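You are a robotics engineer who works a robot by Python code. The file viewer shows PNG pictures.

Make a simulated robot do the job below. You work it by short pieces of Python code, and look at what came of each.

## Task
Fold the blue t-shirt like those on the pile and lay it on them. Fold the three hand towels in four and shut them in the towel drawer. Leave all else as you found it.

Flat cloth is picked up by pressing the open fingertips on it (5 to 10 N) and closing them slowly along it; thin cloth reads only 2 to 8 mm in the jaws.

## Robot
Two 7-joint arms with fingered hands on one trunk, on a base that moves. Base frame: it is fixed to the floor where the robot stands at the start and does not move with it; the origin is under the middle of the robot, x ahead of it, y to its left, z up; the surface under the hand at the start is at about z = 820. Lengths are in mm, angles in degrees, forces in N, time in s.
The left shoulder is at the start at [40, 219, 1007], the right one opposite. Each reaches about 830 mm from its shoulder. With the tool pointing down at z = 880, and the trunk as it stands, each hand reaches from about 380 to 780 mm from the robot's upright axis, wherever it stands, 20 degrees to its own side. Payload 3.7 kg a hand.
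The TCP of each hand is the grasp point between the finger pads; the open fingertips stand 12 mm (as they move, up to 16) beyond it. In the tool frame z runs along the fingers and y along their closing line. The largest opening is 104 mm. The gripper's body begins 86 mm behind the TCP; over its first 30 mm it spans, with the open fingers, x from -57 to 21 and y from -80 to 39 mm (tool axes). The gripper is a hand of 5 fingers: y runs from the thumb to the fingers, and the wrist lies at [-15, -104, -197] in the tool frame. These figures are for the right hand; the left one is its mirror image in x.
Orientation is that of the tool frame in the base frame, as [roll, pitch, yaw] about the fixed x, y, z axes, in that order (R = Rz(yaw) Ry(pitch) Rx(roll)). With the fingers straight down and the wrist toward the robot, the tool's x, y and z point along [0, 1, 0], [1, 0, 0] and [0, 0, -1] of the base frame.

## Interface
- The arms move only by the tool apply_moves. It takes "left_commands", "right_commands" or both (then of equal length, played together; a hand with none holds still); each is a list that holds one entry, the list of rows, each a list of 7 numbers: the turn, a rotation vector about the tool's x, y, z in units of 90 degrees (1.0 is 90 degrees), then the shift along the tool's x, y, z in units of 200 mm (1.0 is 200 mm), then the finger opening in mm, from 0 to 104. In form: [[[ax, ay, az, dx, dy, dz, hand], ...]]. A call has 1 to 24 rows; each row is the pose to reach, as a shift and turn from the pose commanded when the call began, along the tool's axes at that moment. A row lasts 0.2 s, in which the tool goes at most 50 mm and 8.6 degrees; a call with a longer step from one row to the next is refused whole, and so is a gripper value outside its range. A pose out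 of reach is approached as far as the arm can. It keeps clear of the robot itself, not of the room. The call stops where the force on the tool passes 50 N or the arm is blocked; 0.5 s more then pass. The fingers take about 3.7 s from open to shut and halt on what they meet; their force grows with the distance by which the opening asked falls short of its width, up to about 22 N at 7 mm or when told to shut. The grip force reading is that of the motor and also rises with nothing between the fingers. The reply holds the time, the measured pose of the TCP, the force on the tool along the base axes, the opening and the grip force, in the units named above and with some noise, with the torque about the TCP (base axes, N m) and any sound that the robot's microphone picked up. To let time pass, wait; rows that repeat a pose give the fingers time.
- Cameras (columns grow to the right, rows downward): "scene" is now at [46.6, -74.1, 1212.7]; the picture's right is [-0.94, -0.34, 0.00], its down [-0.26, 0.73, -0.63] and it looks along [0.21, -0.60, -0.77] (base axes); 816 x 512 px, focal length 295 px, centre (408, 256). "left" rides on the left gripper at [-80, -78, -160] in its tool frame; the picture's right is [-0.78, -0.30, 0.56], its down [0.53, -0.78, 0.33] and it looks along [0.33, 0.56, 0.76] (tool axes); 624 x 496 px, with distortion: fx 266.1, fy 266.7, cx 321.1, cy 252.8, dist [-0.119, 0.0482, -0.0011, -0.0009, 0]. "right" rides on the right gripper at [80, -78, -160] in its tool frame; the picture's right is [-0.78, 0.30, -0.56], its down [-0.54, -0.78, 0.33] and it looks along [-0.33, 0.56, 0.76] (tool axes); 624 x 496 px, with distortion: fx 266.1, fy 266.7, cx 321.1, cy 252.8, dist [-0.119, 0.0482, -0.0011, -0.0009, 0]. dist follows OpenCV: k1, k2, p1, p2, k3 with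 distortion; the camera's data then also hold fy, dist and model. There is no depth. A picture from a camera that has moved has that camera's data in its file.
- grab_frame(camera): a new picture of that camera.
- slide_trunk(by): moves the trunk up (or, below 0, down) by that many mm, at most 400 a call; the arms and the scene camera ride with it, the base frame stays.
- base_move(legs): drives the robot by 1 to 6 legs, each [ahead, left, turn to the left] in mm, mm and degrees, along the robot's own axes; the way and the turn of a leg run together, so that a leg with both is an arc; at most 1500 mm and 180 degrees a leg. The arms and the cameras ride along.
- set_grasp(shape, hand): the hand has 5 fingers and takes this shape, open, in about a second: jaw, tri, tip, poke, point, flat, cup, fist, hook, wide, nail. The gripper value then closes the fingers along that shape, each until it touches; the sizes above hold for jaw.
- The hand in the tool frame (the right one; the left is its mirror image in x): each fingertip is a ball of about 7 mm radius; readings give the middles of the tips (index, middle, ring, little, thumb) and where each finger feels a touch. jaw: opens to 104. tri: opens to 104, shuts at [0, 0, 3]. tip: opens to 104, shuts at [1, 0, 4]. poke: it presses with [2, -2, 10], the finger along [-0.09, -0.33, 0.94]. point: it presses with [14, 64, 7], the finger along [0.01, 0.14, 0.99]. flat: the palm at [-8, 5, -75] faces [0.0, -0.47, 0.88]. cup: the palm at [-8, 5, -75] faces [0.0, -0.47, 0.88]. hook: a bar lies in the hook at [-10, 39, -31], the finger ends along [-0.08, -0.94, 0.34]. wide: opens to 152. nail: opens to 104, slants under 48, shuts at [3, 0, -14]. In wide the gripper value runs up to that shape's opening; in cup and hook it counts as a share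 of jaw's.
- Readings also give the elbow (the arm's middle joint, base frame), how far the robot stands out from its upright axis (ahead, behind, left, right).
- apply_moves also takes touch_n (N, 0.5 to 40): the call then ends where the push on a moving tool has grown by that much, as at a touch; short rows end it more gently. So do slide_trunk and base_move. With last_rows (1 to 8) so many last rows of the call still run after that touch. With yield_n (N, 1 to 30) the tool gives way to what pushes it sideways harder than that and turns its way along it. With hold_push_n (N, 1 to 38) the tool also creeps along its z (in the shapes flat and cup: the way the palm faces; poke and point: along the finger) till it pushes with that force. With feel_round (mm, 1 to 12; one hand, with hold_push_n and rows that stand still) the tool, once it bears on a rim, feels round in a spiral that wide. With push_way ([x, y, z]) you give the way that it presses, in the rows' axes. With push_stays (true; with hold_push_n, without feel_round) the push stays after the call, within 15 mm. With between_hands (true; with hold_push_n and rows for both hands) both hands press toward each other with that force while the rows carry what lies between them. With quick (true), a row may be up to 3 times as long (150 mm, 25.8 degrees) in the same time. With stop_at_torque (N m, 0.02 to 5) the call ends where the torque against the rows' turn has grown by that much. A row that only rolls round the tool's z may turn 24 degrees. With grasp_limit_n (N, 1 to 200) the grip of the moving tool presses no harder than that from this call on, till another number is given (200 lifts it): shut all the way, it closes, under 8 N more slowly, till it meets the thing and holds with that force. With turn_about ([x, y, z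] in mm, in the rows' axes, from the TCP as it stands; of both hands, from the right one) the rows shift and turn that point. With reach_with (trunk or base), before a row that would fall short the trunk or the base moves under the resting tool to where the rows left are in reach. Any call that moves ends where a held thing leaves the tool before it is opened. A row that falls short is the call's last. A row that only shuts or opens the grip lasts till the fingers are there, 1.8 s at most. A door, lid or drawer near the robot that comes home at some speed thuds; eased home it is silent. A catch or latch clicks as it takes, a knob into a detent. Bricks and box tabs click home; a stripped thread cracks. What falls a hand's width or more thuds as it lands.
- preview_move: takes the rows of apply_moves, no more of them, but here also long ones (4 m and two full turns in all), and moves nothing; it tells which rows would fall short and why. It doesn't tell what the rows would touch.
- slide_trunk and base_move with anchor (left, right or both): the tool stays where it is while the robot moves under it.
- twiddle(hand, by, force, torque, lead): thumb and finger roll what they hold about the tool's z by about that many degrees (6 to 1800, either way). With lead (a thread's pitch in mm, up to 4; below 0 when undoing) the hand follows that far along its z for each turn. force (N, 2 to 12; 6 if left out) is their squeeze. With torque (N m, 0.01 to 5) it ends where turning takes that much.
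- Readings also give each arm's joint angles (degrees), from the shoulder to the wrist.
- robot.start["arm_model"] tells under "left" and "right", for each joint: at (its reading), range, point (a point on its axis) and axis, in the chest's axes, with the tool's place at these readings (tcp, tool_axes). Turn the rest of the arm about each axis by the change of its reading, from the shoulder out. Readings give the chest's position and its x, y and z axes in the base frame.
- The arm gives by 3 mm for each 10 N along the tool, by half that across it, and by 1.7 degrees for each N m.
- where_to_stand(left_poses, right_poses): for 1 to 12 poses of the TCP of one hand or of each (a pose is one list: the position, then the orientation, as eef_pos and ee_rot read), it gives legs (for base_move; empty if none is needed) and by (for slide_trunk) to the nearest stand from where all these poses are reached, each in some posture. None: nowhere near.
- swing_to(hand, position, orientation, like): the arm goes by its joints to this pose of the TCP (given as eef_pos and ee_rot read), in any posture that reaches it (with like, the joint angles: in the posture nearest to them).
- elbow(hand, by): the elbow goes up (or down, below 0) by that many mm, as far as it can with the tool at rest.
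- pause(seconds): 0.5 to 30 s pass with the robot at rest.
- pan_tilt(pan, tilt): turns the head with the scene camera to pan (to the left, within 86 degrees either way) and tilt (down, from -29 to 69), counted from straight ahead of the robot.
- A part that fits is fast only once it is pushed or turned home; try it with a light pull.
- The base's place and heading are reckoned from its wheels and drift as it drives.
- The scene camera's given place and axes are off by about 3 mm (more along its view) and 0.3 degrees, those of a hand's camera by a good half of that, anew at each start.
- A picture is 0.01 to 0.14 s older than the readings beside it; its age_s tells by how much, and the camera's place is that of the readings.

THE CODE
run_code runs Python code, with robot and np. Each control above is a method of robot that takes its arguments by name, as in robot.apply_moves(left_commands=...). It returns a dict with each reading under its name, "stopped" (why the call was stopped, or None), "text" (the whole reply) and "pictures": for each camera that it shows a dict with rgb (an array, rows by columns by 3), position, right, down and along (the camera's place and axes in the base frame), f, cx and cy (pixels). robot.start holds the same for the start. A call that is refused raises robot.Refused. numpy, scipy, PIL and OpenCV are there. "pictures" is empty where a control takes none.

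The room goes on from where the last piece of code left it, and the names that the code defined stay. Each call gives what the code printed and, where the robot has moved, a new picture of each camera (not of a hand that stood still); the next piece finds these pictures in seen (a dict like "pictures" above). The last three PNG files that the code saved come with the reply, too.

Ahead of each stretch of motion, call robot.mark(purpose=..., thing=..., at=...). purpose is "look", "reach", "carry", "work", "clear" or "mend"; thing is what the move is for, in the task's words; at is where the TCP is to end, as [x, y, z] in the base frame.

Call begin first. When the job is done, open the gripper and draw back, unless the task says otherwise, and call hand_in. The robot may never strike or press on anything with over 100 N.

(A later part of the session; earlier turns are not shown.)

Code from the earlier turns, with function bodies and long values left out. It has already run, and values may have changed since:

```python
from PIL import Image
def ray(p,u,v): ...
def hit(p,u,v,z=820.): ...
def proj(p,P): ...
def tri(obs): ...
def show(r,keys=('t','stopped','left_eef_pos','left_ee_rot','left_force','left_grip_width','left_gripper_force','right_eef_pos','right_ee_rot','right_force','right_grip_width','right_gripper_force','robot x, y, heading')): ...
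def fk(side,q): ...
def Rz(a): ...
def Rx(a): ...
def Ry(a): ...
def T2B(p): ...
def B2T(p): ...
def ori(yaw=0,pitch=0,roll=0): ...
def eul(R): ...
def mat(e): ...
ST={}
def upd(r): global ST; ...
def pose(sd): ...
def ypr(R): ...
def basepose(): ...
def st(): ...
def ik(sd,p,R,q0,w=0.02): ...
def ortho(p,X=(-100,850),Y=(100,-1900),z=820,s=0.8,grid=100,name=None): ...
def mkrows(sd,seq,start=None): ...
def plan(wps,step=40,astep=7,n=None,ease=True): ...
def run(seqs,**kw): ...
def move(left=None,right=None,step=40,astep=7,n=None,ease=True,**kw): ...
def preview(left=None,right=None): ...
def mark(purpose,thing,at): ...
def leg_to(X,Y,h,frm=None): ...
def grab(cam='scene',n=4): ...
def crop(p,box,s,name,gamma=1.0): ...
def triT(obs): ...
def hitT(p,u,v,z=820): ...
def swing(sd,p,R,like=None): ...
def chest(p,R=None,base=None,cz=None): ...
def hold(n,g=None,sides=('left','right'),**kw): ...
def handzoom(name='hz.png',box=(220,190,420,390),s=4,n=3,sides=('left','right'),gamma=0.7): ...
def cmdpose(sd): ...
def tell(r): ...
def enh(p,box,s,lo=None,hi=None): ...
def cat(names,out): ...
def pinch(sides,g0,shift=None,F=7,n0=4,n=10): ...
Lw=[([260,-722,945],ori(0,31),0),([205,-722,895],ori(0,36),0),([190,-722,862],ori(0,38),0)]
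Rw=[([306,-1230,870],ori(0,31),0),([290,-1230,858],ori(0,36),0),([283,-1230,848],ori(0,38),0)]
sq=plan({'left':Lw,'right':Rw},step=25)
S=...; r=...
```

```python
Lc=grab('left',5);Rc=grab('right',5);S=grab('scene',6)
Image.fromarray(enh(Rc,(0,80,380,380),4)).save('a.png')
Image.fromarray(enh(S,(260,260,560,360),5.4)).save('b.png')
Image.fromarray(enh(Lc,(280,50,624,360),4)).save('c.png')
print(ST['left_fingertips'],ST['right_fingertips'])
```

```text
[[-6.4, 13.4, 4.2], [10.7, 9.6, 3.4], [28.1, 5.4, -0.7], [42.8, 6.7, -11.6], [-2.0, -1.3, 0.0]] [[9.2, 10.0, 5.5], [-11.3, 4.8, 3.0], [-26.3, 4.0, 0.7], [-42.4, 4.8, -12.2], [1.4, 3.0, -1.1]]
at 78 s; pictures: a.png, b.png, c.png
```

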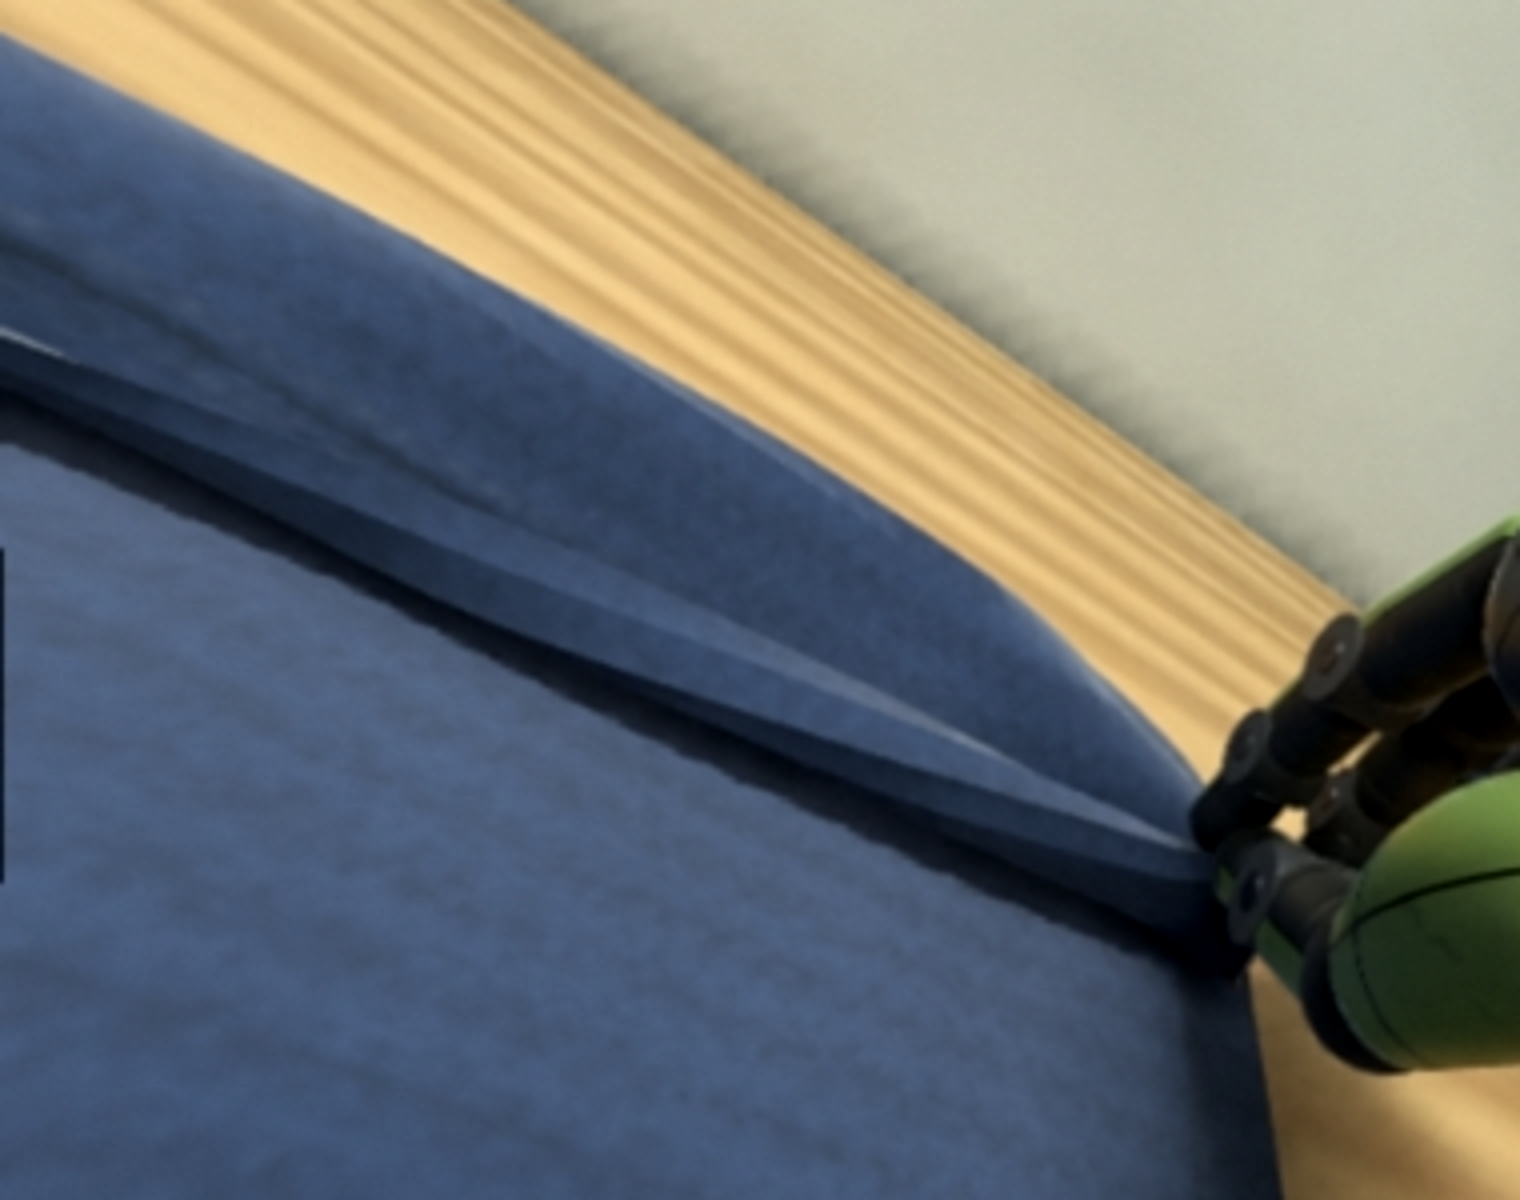

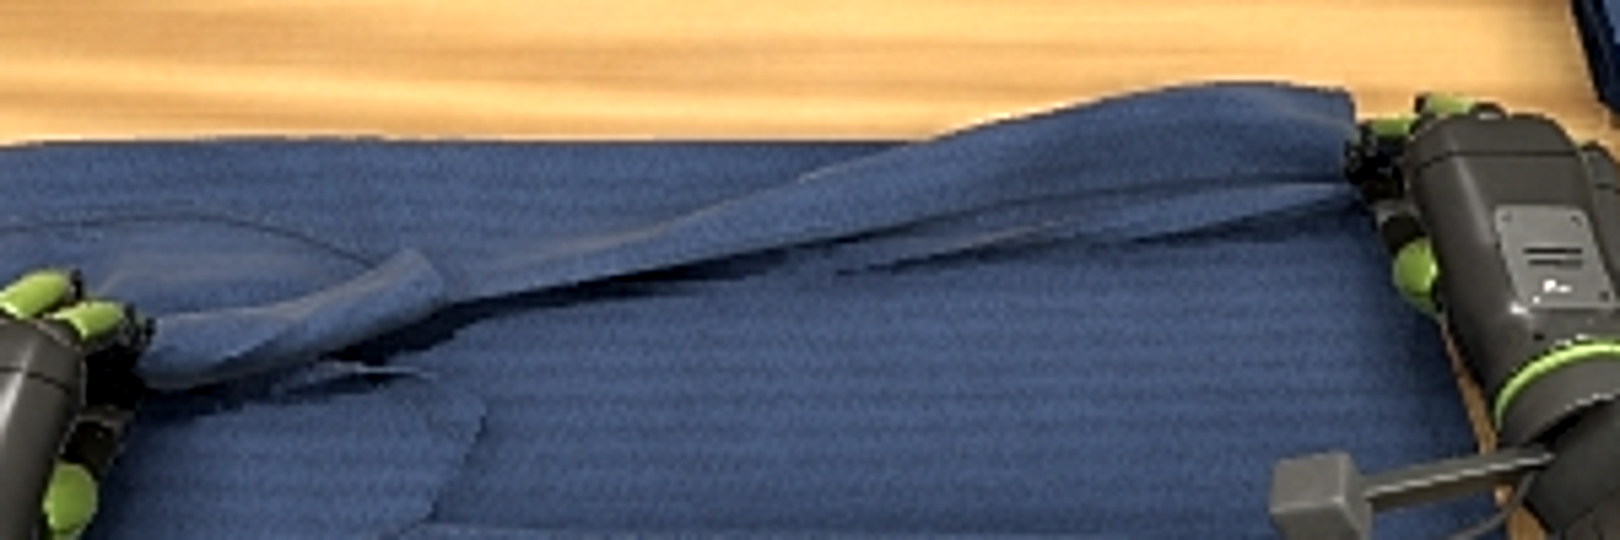

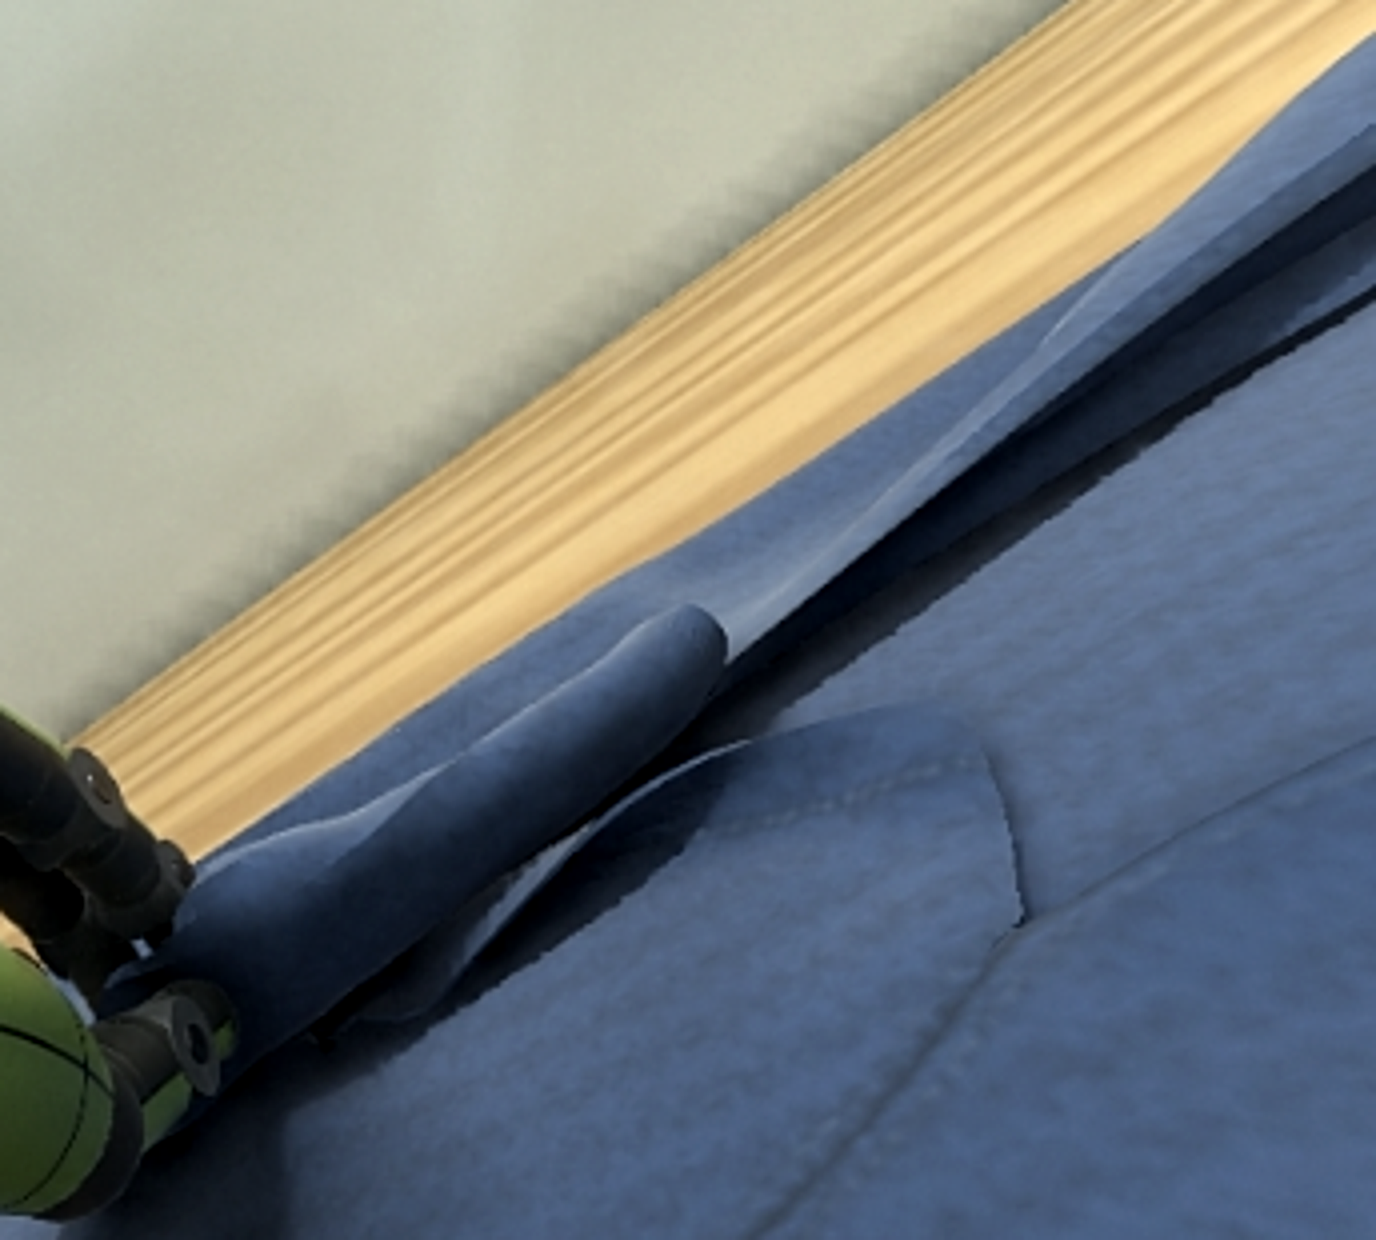

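```python
mark('clear','blue t-shirt',[300,-1215,885])
r=move(left=[([186,-722,860],ori(0,36),14),([190,-724,872],ori(0,22),36),([215,-735,900],ori(0,5),44)],right=[([279,-1229,848],ori(0,36),14),([285,-1229,862],ori(0,22),36),([320,-1215,895],ori(0,5),44)],n=10); st()
S=grab('scene',5);ortho(S,X=(-100,550),Y=(-400,-1400),s=1.4,name='o.png');
Image.fromarray(enh(S,(220,250,560,380),4.8)).save('b.png')
```

```text
t 81.3 stop None base [-198.4 -976.5    0. ] chest z 1205.8
  left [ 215.3 -734.8  899.7] [-0.1  5.1  0.1] F [-0.1  0.  -0.1] w 42.8 gf 0.1 jaw q [22, 62, -41, 134, 24, -74, 60] elb [ -80.1 -485.  1061.8]
  right [  319.2 -1214.8   894.4] [-0.2  5.2  0. ] F [0.  0.  0.3] w 44.3 gf 0.0 jaw q [26, 40, -30, 112, 25, -77, 38] elb [  -29.7 -1394.    992. ]
at 81 s; pictures: scene, right, left, o.png, b.png
```

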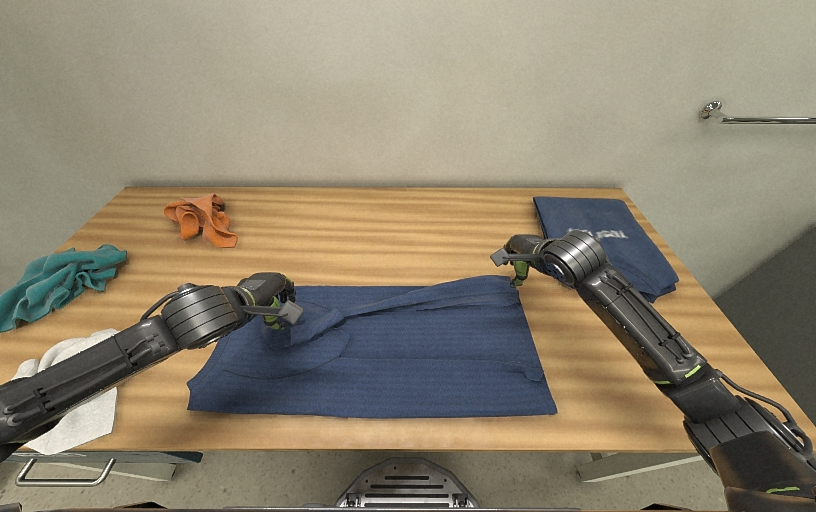

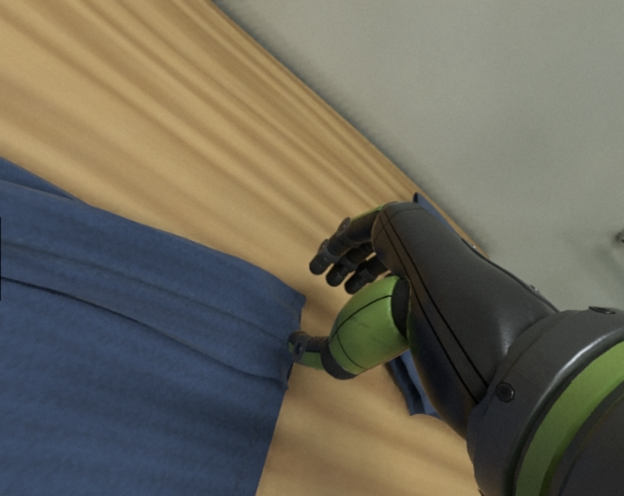

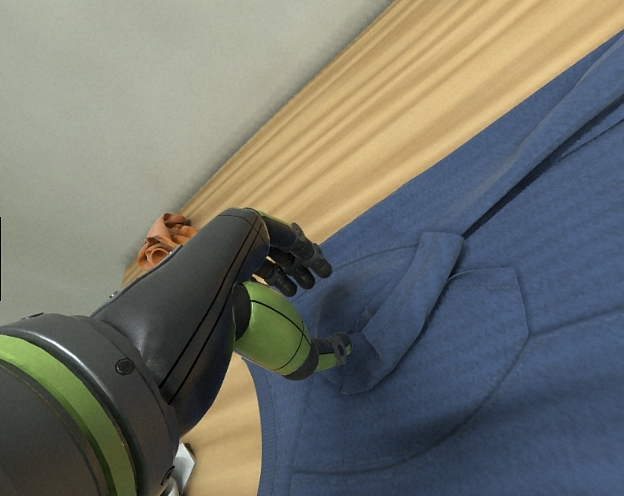

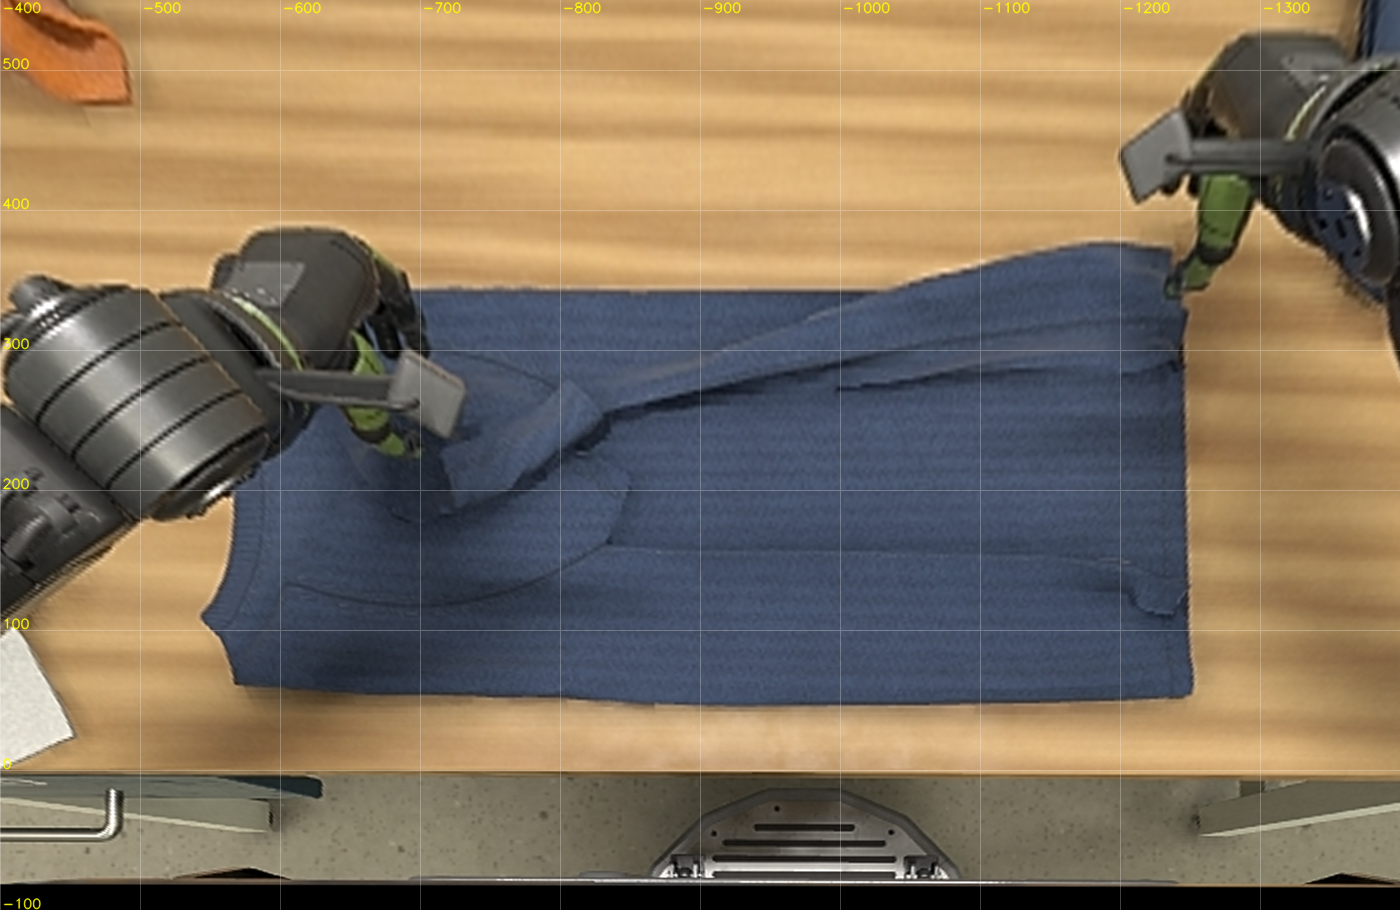

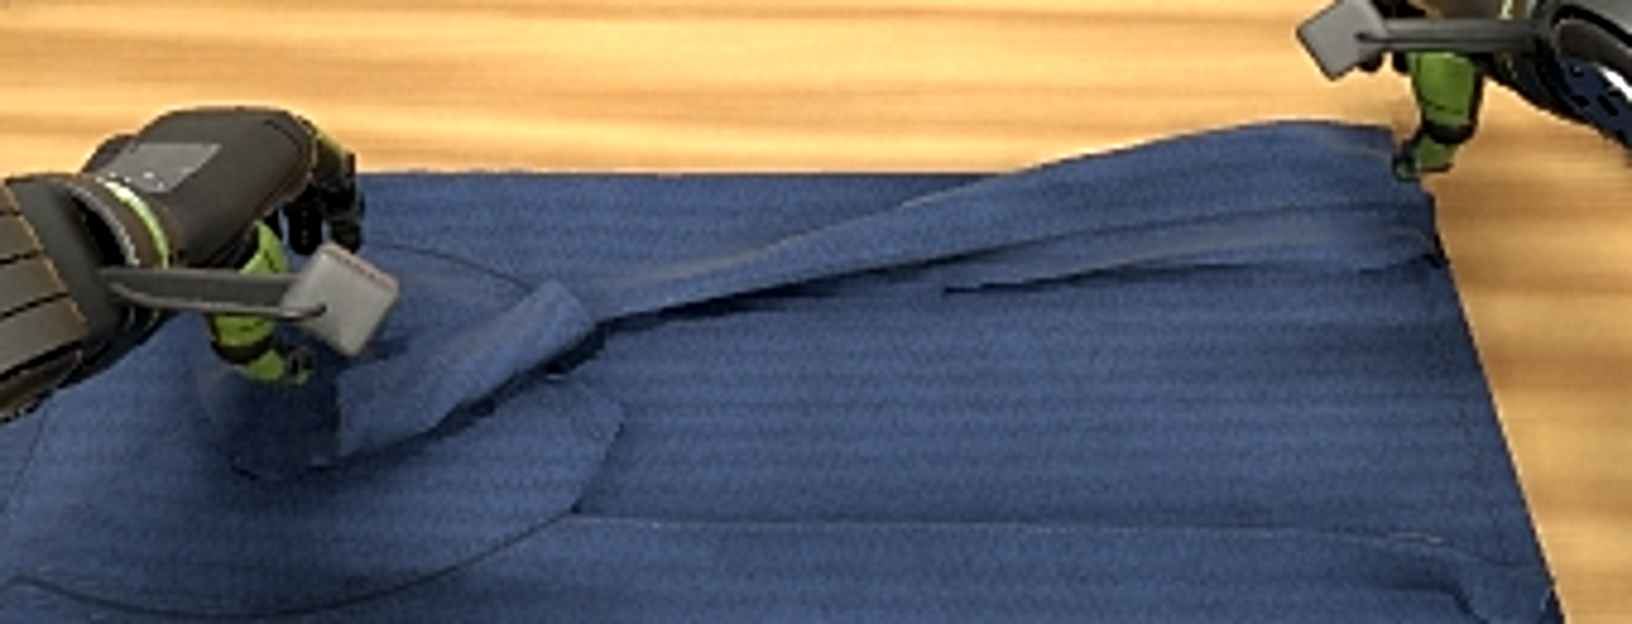

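```python
Rc=grab('right',6);S=grab('scene',6)
Image.fromarray(enh(Rc,(100,200,340,420),6)).save('a.png')
Image.fromarray(enh(S,(440,262,540,322),14)).save('b.png')
```

```text
at 81 s; pictures: a.png, b.png
```

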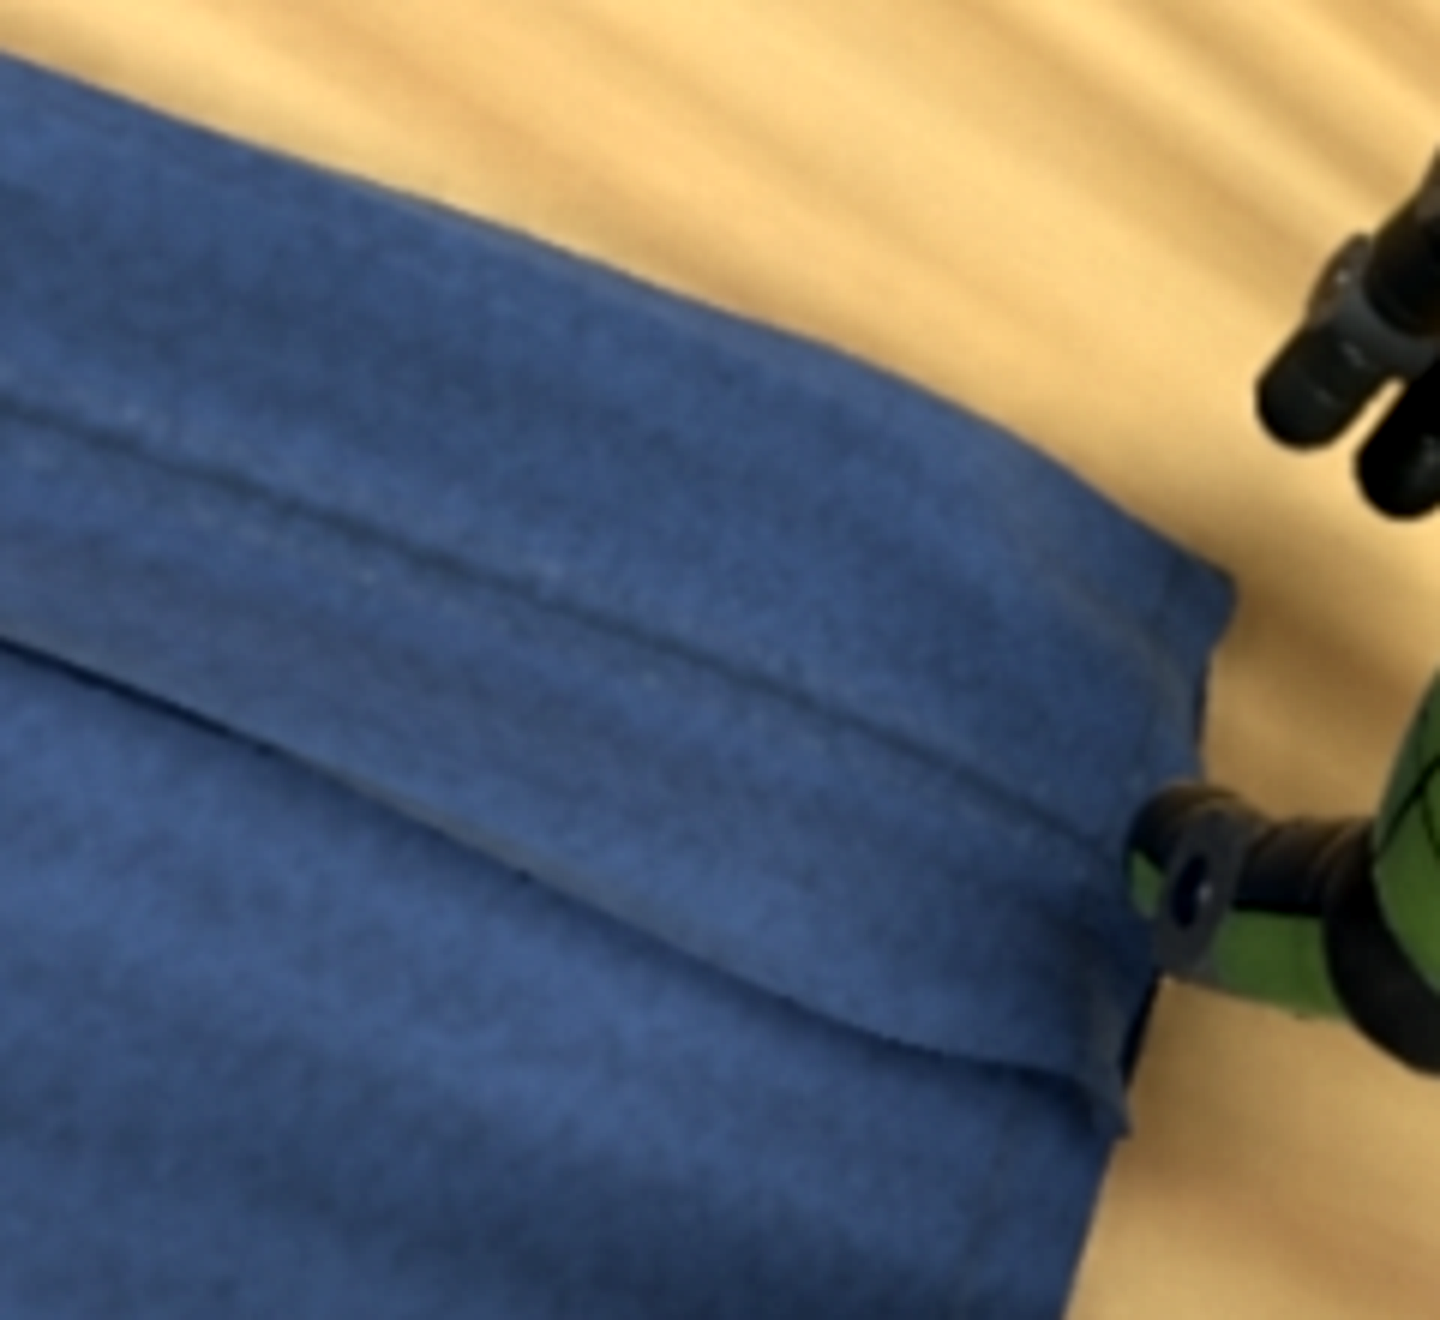

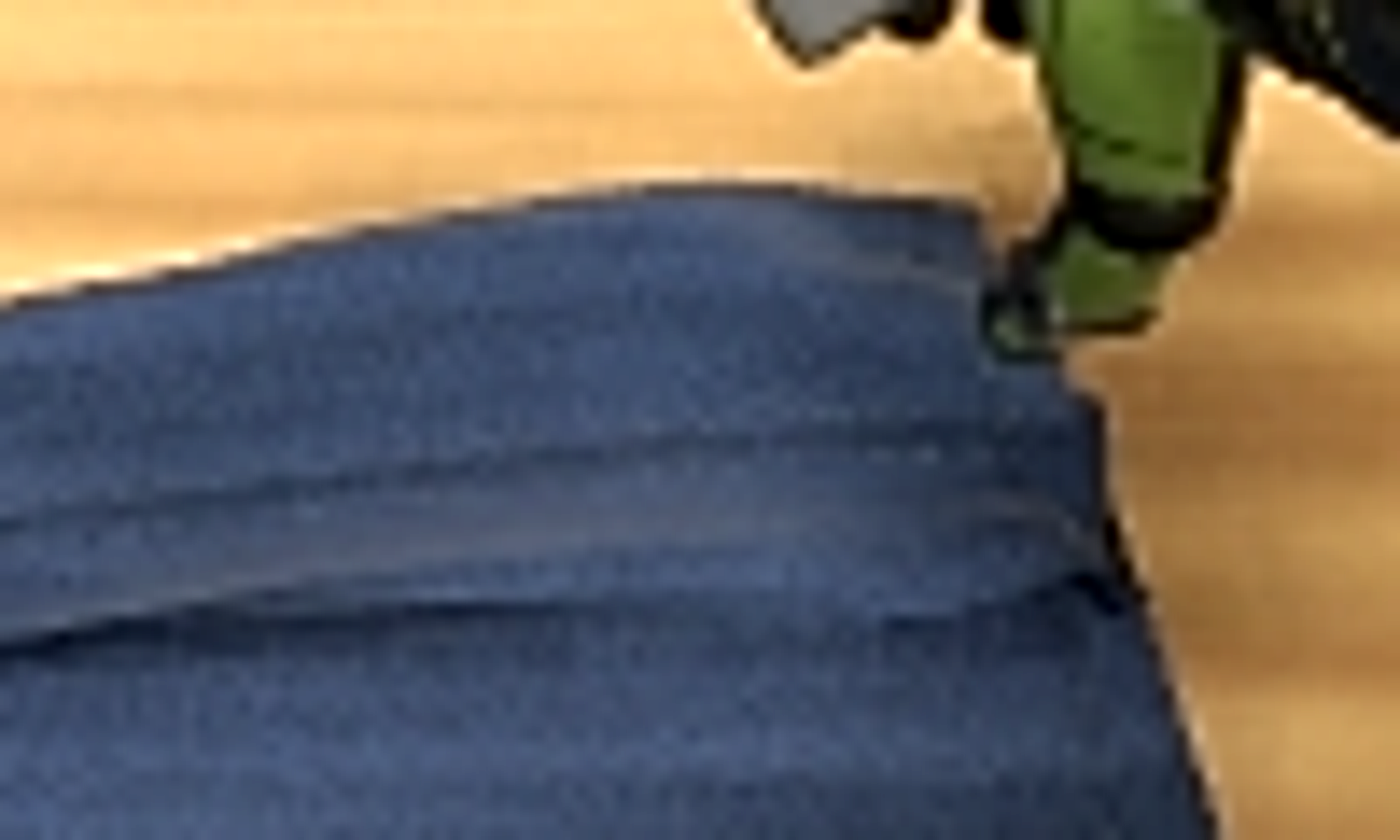

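```python
mark('mend','blue t-shirt',[250,-1195,840])
r=move(left=[([262,-752,880],ori(15,-6),44),([262,-752,852],ori(20,-8),44)],right=[([355,-1195,875],ori(0,-6),44),([356,-1195,838],ori(0,-8),44)],step=25); st()
r=move(left=[([222,-768,852],ori(20,-8),44)],right=[([310,-1195,839],ori(0,-8),44)],step=10); st()
handzoom(box=(220,170,520,420),s=2.7)
S=grab('scene',4);ortho(S,X=(-50,450),Y=(-500,-1400),s=1.6,name='o.png');
```

```text
t 83.0 stop None base [-198.4 -976.5    0. ] chest z 1206.4
  left [ 262.  -753.2  851.9] [20.  -8.1  0.2] F [-0.3  0.1 -0.1] w 43.1 gf 0.0 jaw q [32, 42, -44, 114, 26, -93, 66] elb [ -13.8 -555.8 1006.1]
  right [  356.5 -1196.    838.2] [ 0.1 -8.1  0. ] F [0.1 0.  0.7] w 44.3 gf 0.1 jaw q [37, 31, -36, 89, 30, -79, 31] elb [   25.4 -1347.9   994. ]
t 84.5 stop None base [-198.4 -976.5    0. ] chest z 1206.4
  left [ 222.  -767.3  852.4] [20.  -8.   0.1] F [ 0.   0.2 -0.2] w 43.1 gf 0.1 jaw q [28, 43, -45, 122, 23, -96, 70] elb [ -29.8 -552.1  998.9]
  right [  309.3 -1195.    838.8] [ 0.1 -8.   0. ] F [-0.2 -0.1  0.2] w 44.3 gf 0.0 jaw q [30, 35, -35, 101, 29, -82, 35] elb [   -7.3 -1368.1   985. ]
at 85 s; pictures: scene, right, left, hz.png, o.png
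```

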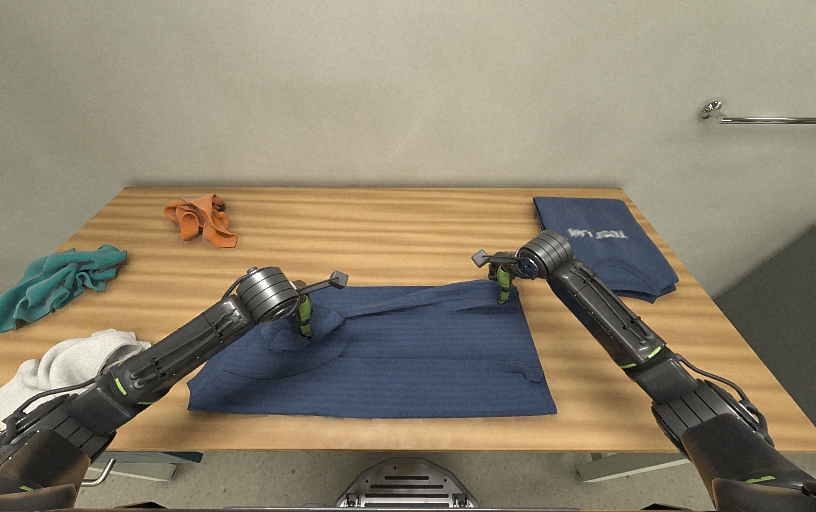

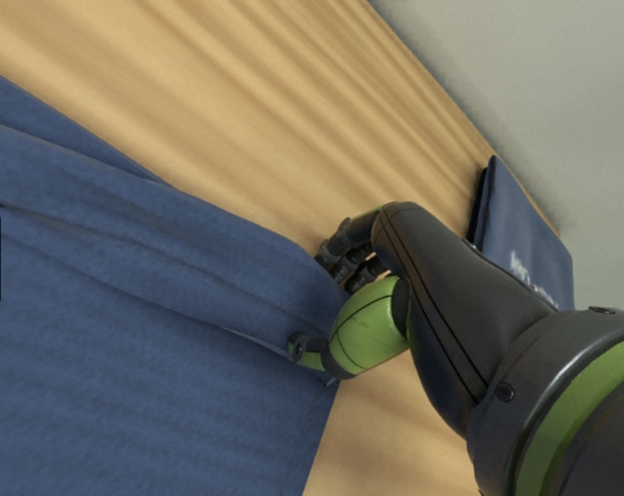

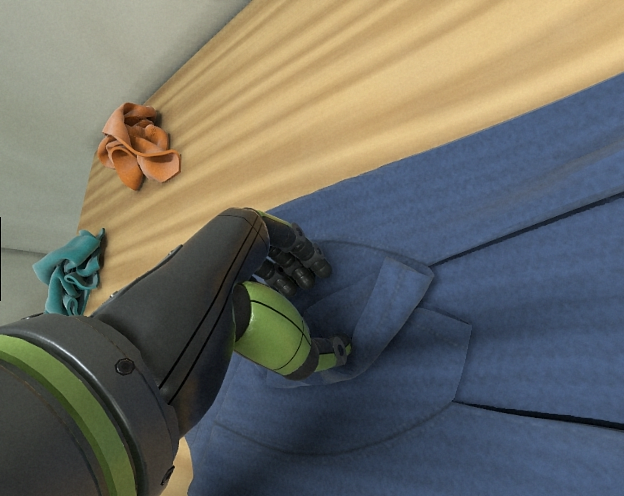

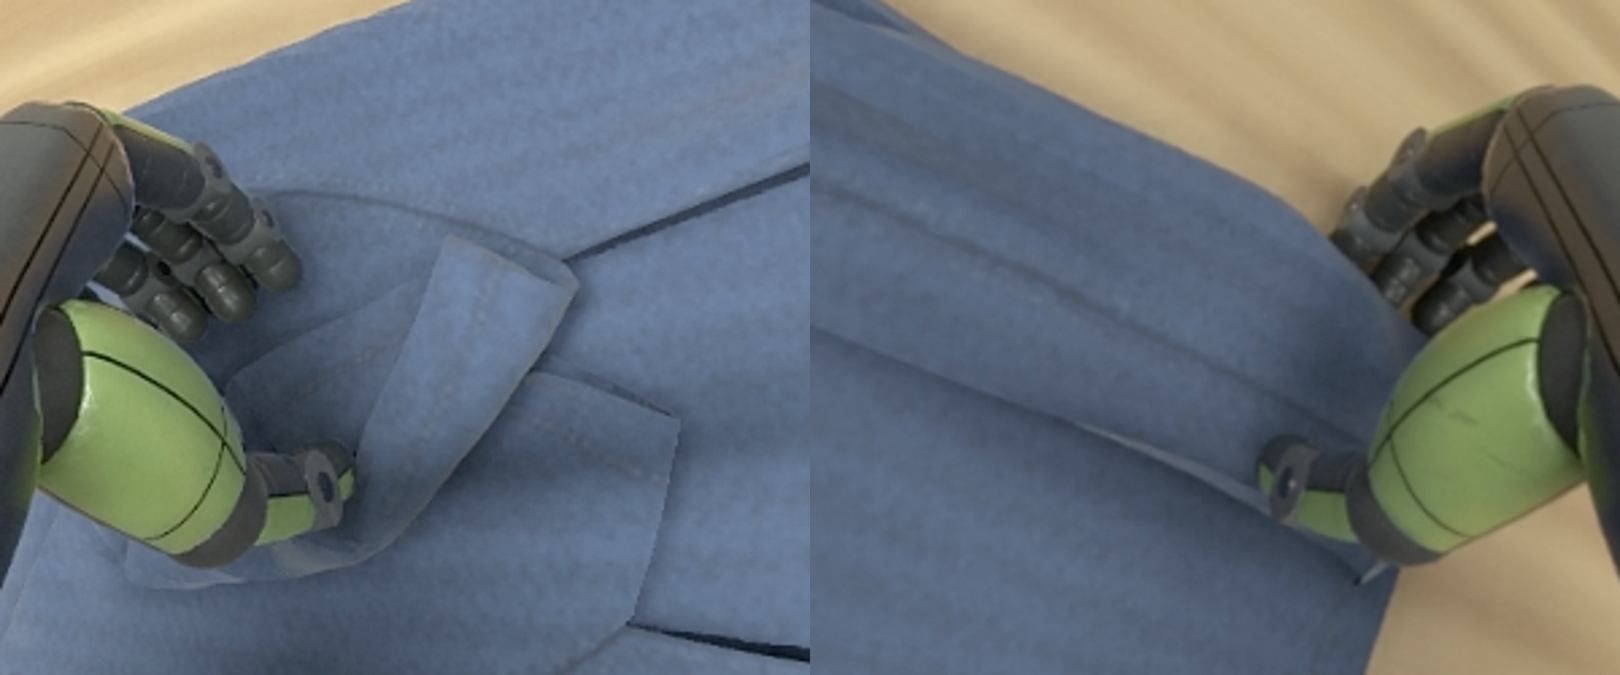

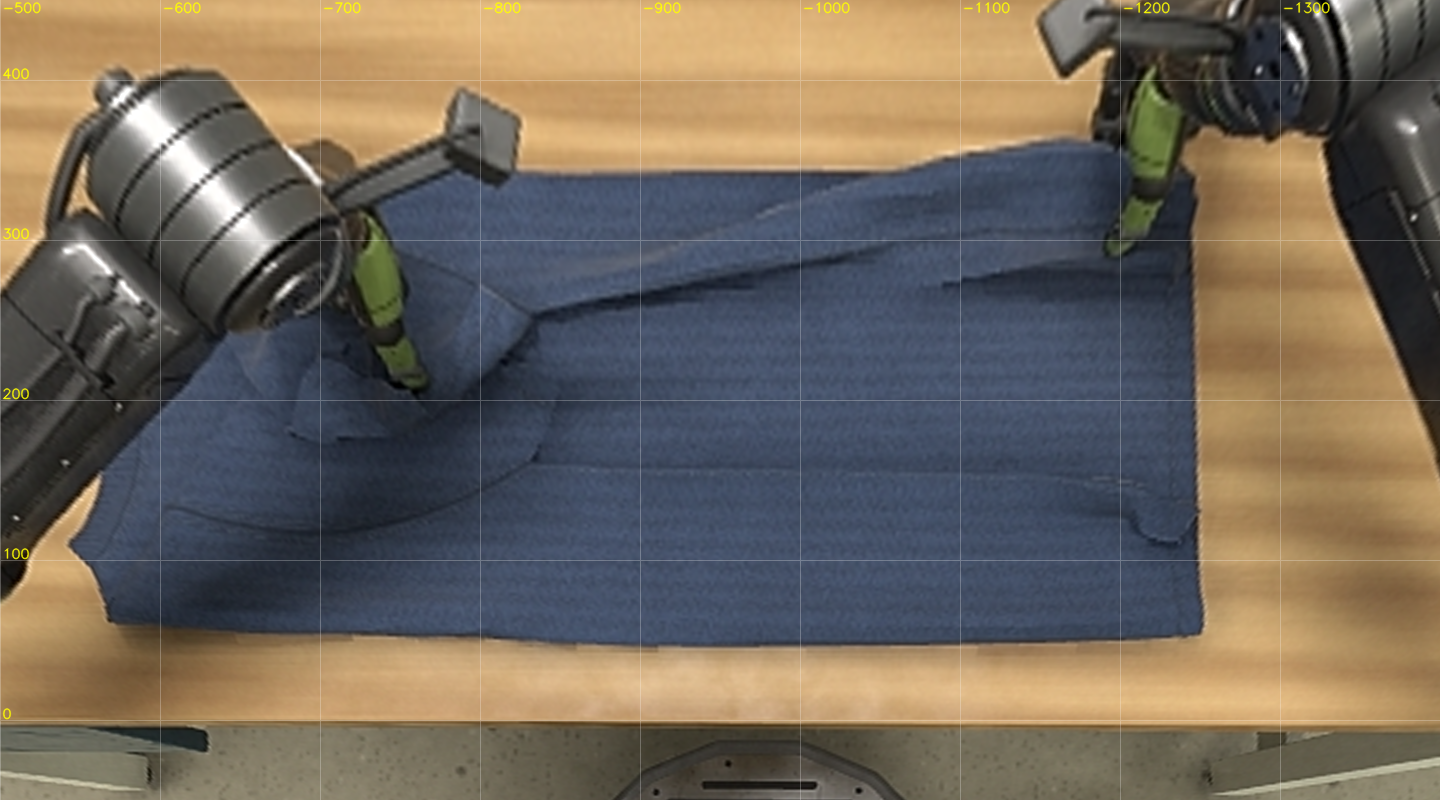

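```python
r=move(left=[([195,-782,851],ori(20,-8),44),([160,-800,850],ori(20,-8),44)],right=[([290,-1195,845],ori(0,-10),44),([250,-1195,845],ori(0,-12),44)],step=10); st()
handzoom(box=(220,170,520,420),s=2.7)
S=grab('scene',4);ortho(S,X=(-50,450),Y=(-500,-1400),s=1.6,name='o.png');
```

```text
t 86.8 stop None base [-198.4 -976.5    0. ] chest z 1206.0
  left [ 159.7 -800.6  849.6] [20.  -8.2 -0.3] F [ 0.   0.2 -0.2] w 43.1 gf 0.1 jaw q [23, 42, -50, 132, 17, -103, 78] elb [ -46.5 -558.6  983.8]
  right [  249.7 -1194.7   845.4] [  0.  -11.9   0.1] F [ 0.3 -0.1  0.4] w 44.3 gf 0.1 jaw q [25, 39, -33, 113, 32, -88, 40] elb [  -33.2 -1387.7   984.2]
at 87 s; pictures: scene, right, left, hz.png, o.png
```

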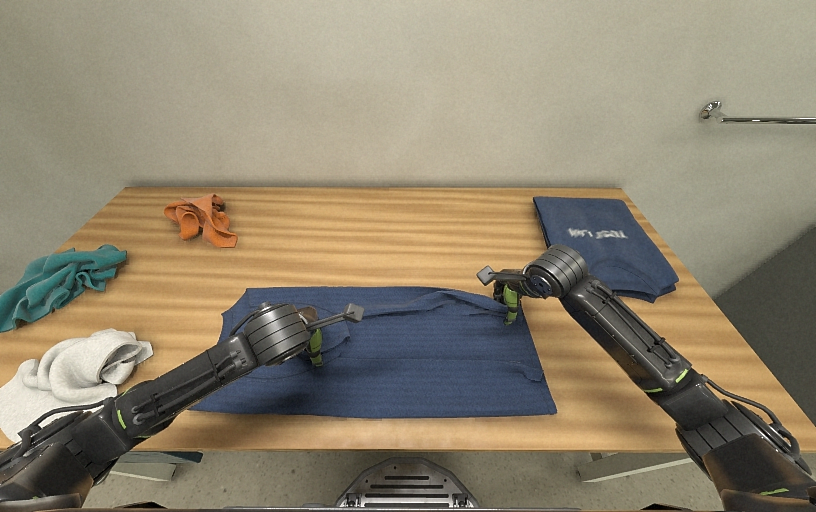

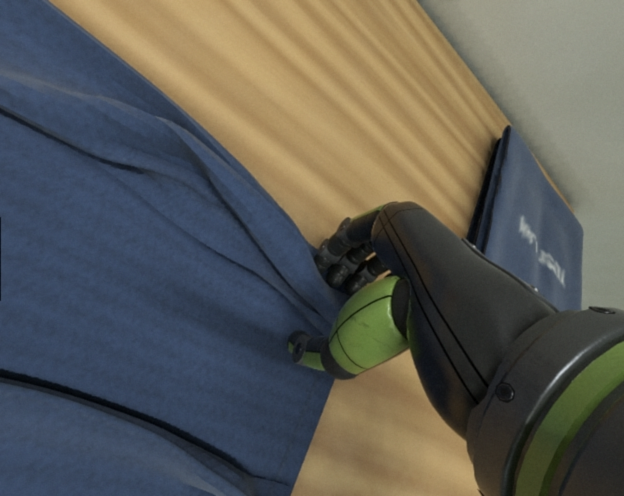

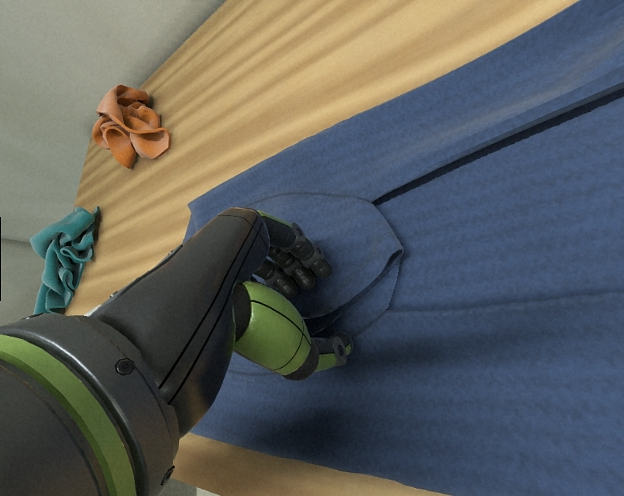

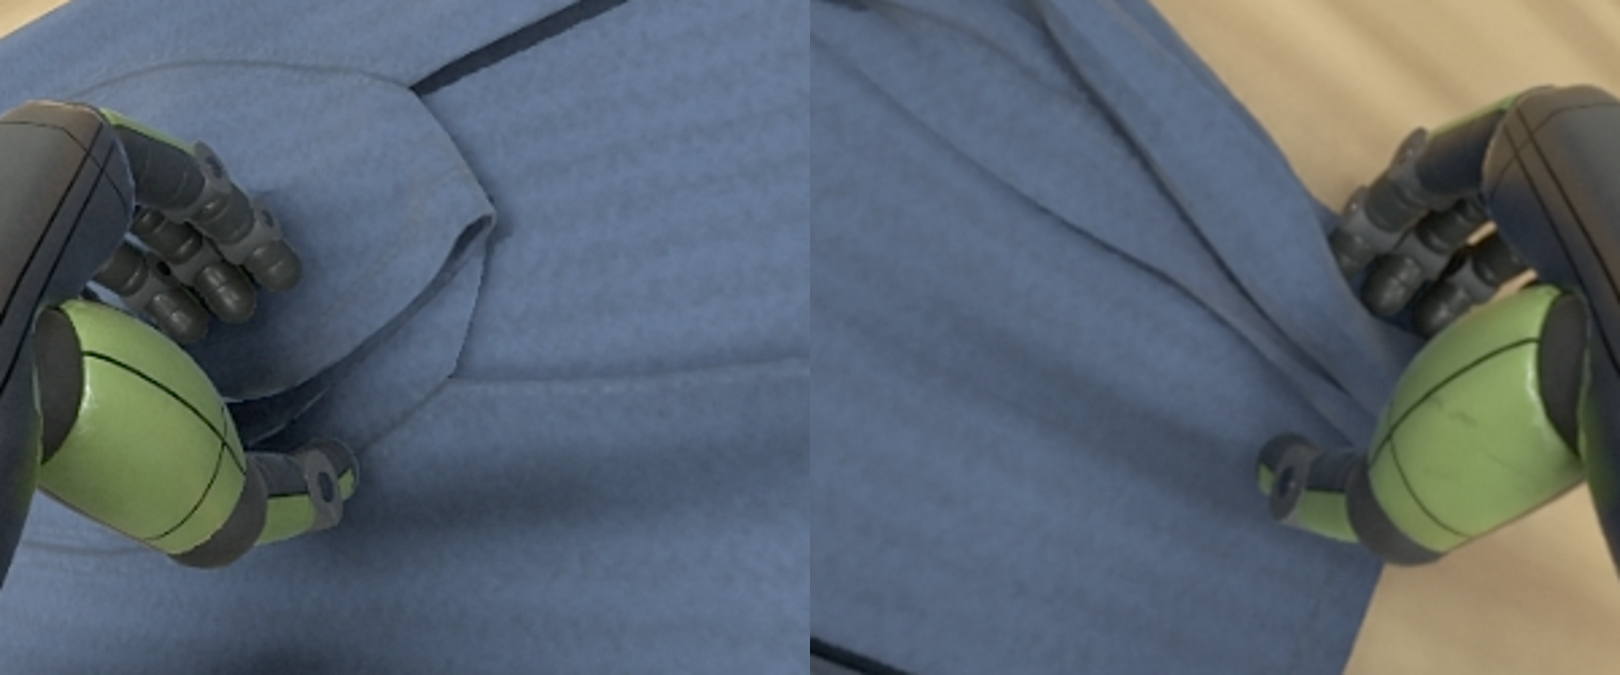

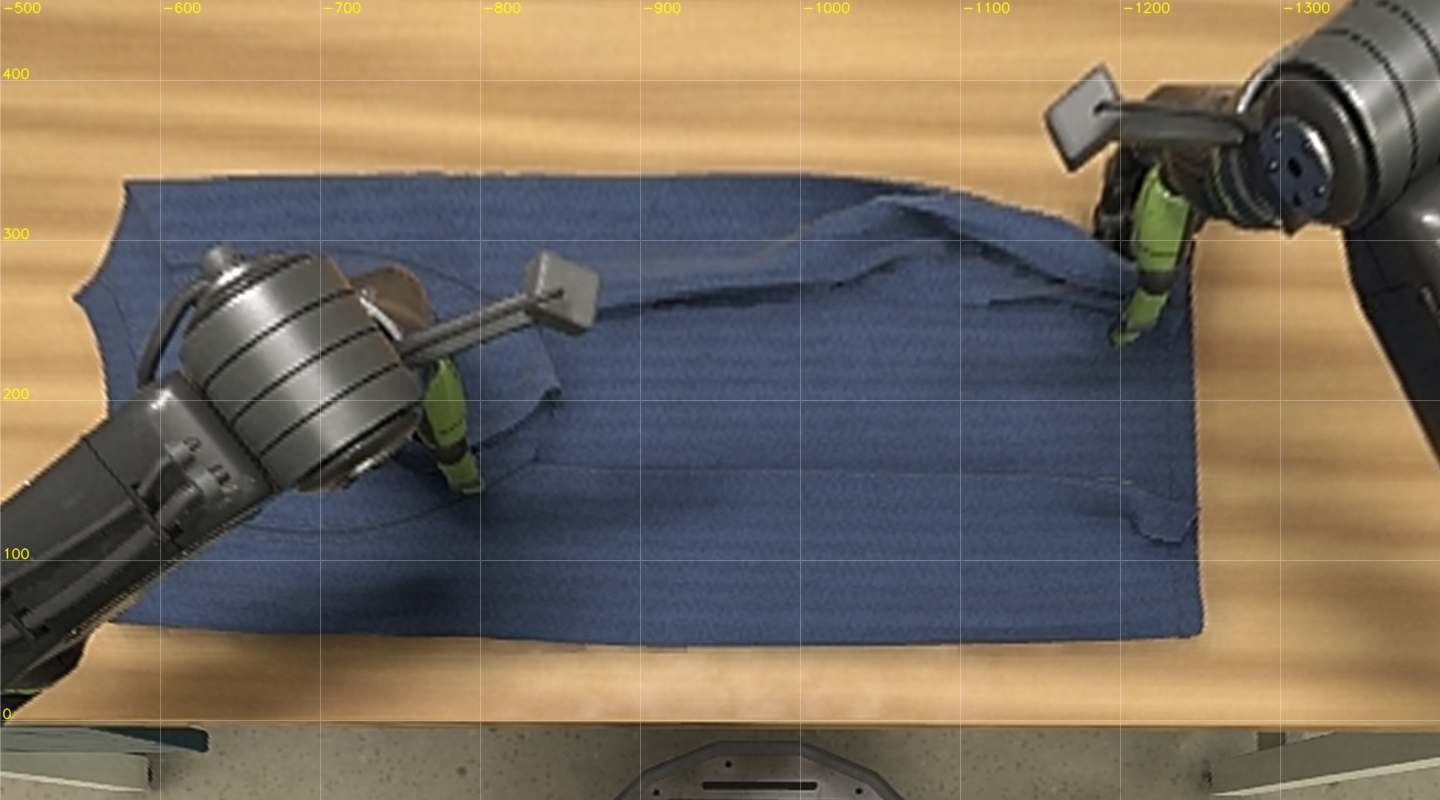

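```python
r=move(left=[([150,-795,875],ori(15,-5),50),([200,-640,930],ori(0,0),60)],right=[([262,-1197,870],ori(0,-8),44),([290,-1240,925],ori(0,0),50)],step=35); st()
Rc=grab('right',5);S=grab('scene',5);ortho(S,X=(-50,450),Y=(-500,-1400),s=1.6,name='o.png');
Image.fromarray(enh(Rc,(0,130,340,430),4)).save('a.png')
Image.fromarray(enh(S,(380,270,550,350),9)).save('b.png')
```

```text
t 89.7 stop None base [-198.4 -976.5    0. ] chest z 1206.0
  left [ 199.5 -639.7  930.6] [ 0.2 -0.   0.2] F [-0.3  0.3 -0.3] w 58.6 gf 0.1 jaw q [14, 86, -29, 131, 47, -56, 55] elb [-129.6 -441.3 1179.2]
  right [  291.1 -1239.4   924.9] [-0.  -0.2 -0.5] F [ 0.1 -0.   0.1] w 49.3 gf 0.0 jaw q [28, 45, -26, 116, 34, -85, 36] elb [  -31.7 -1415.6  1013. ]
at 90 s; pictures: scene, right, left, o.png, a.png, b.png
```

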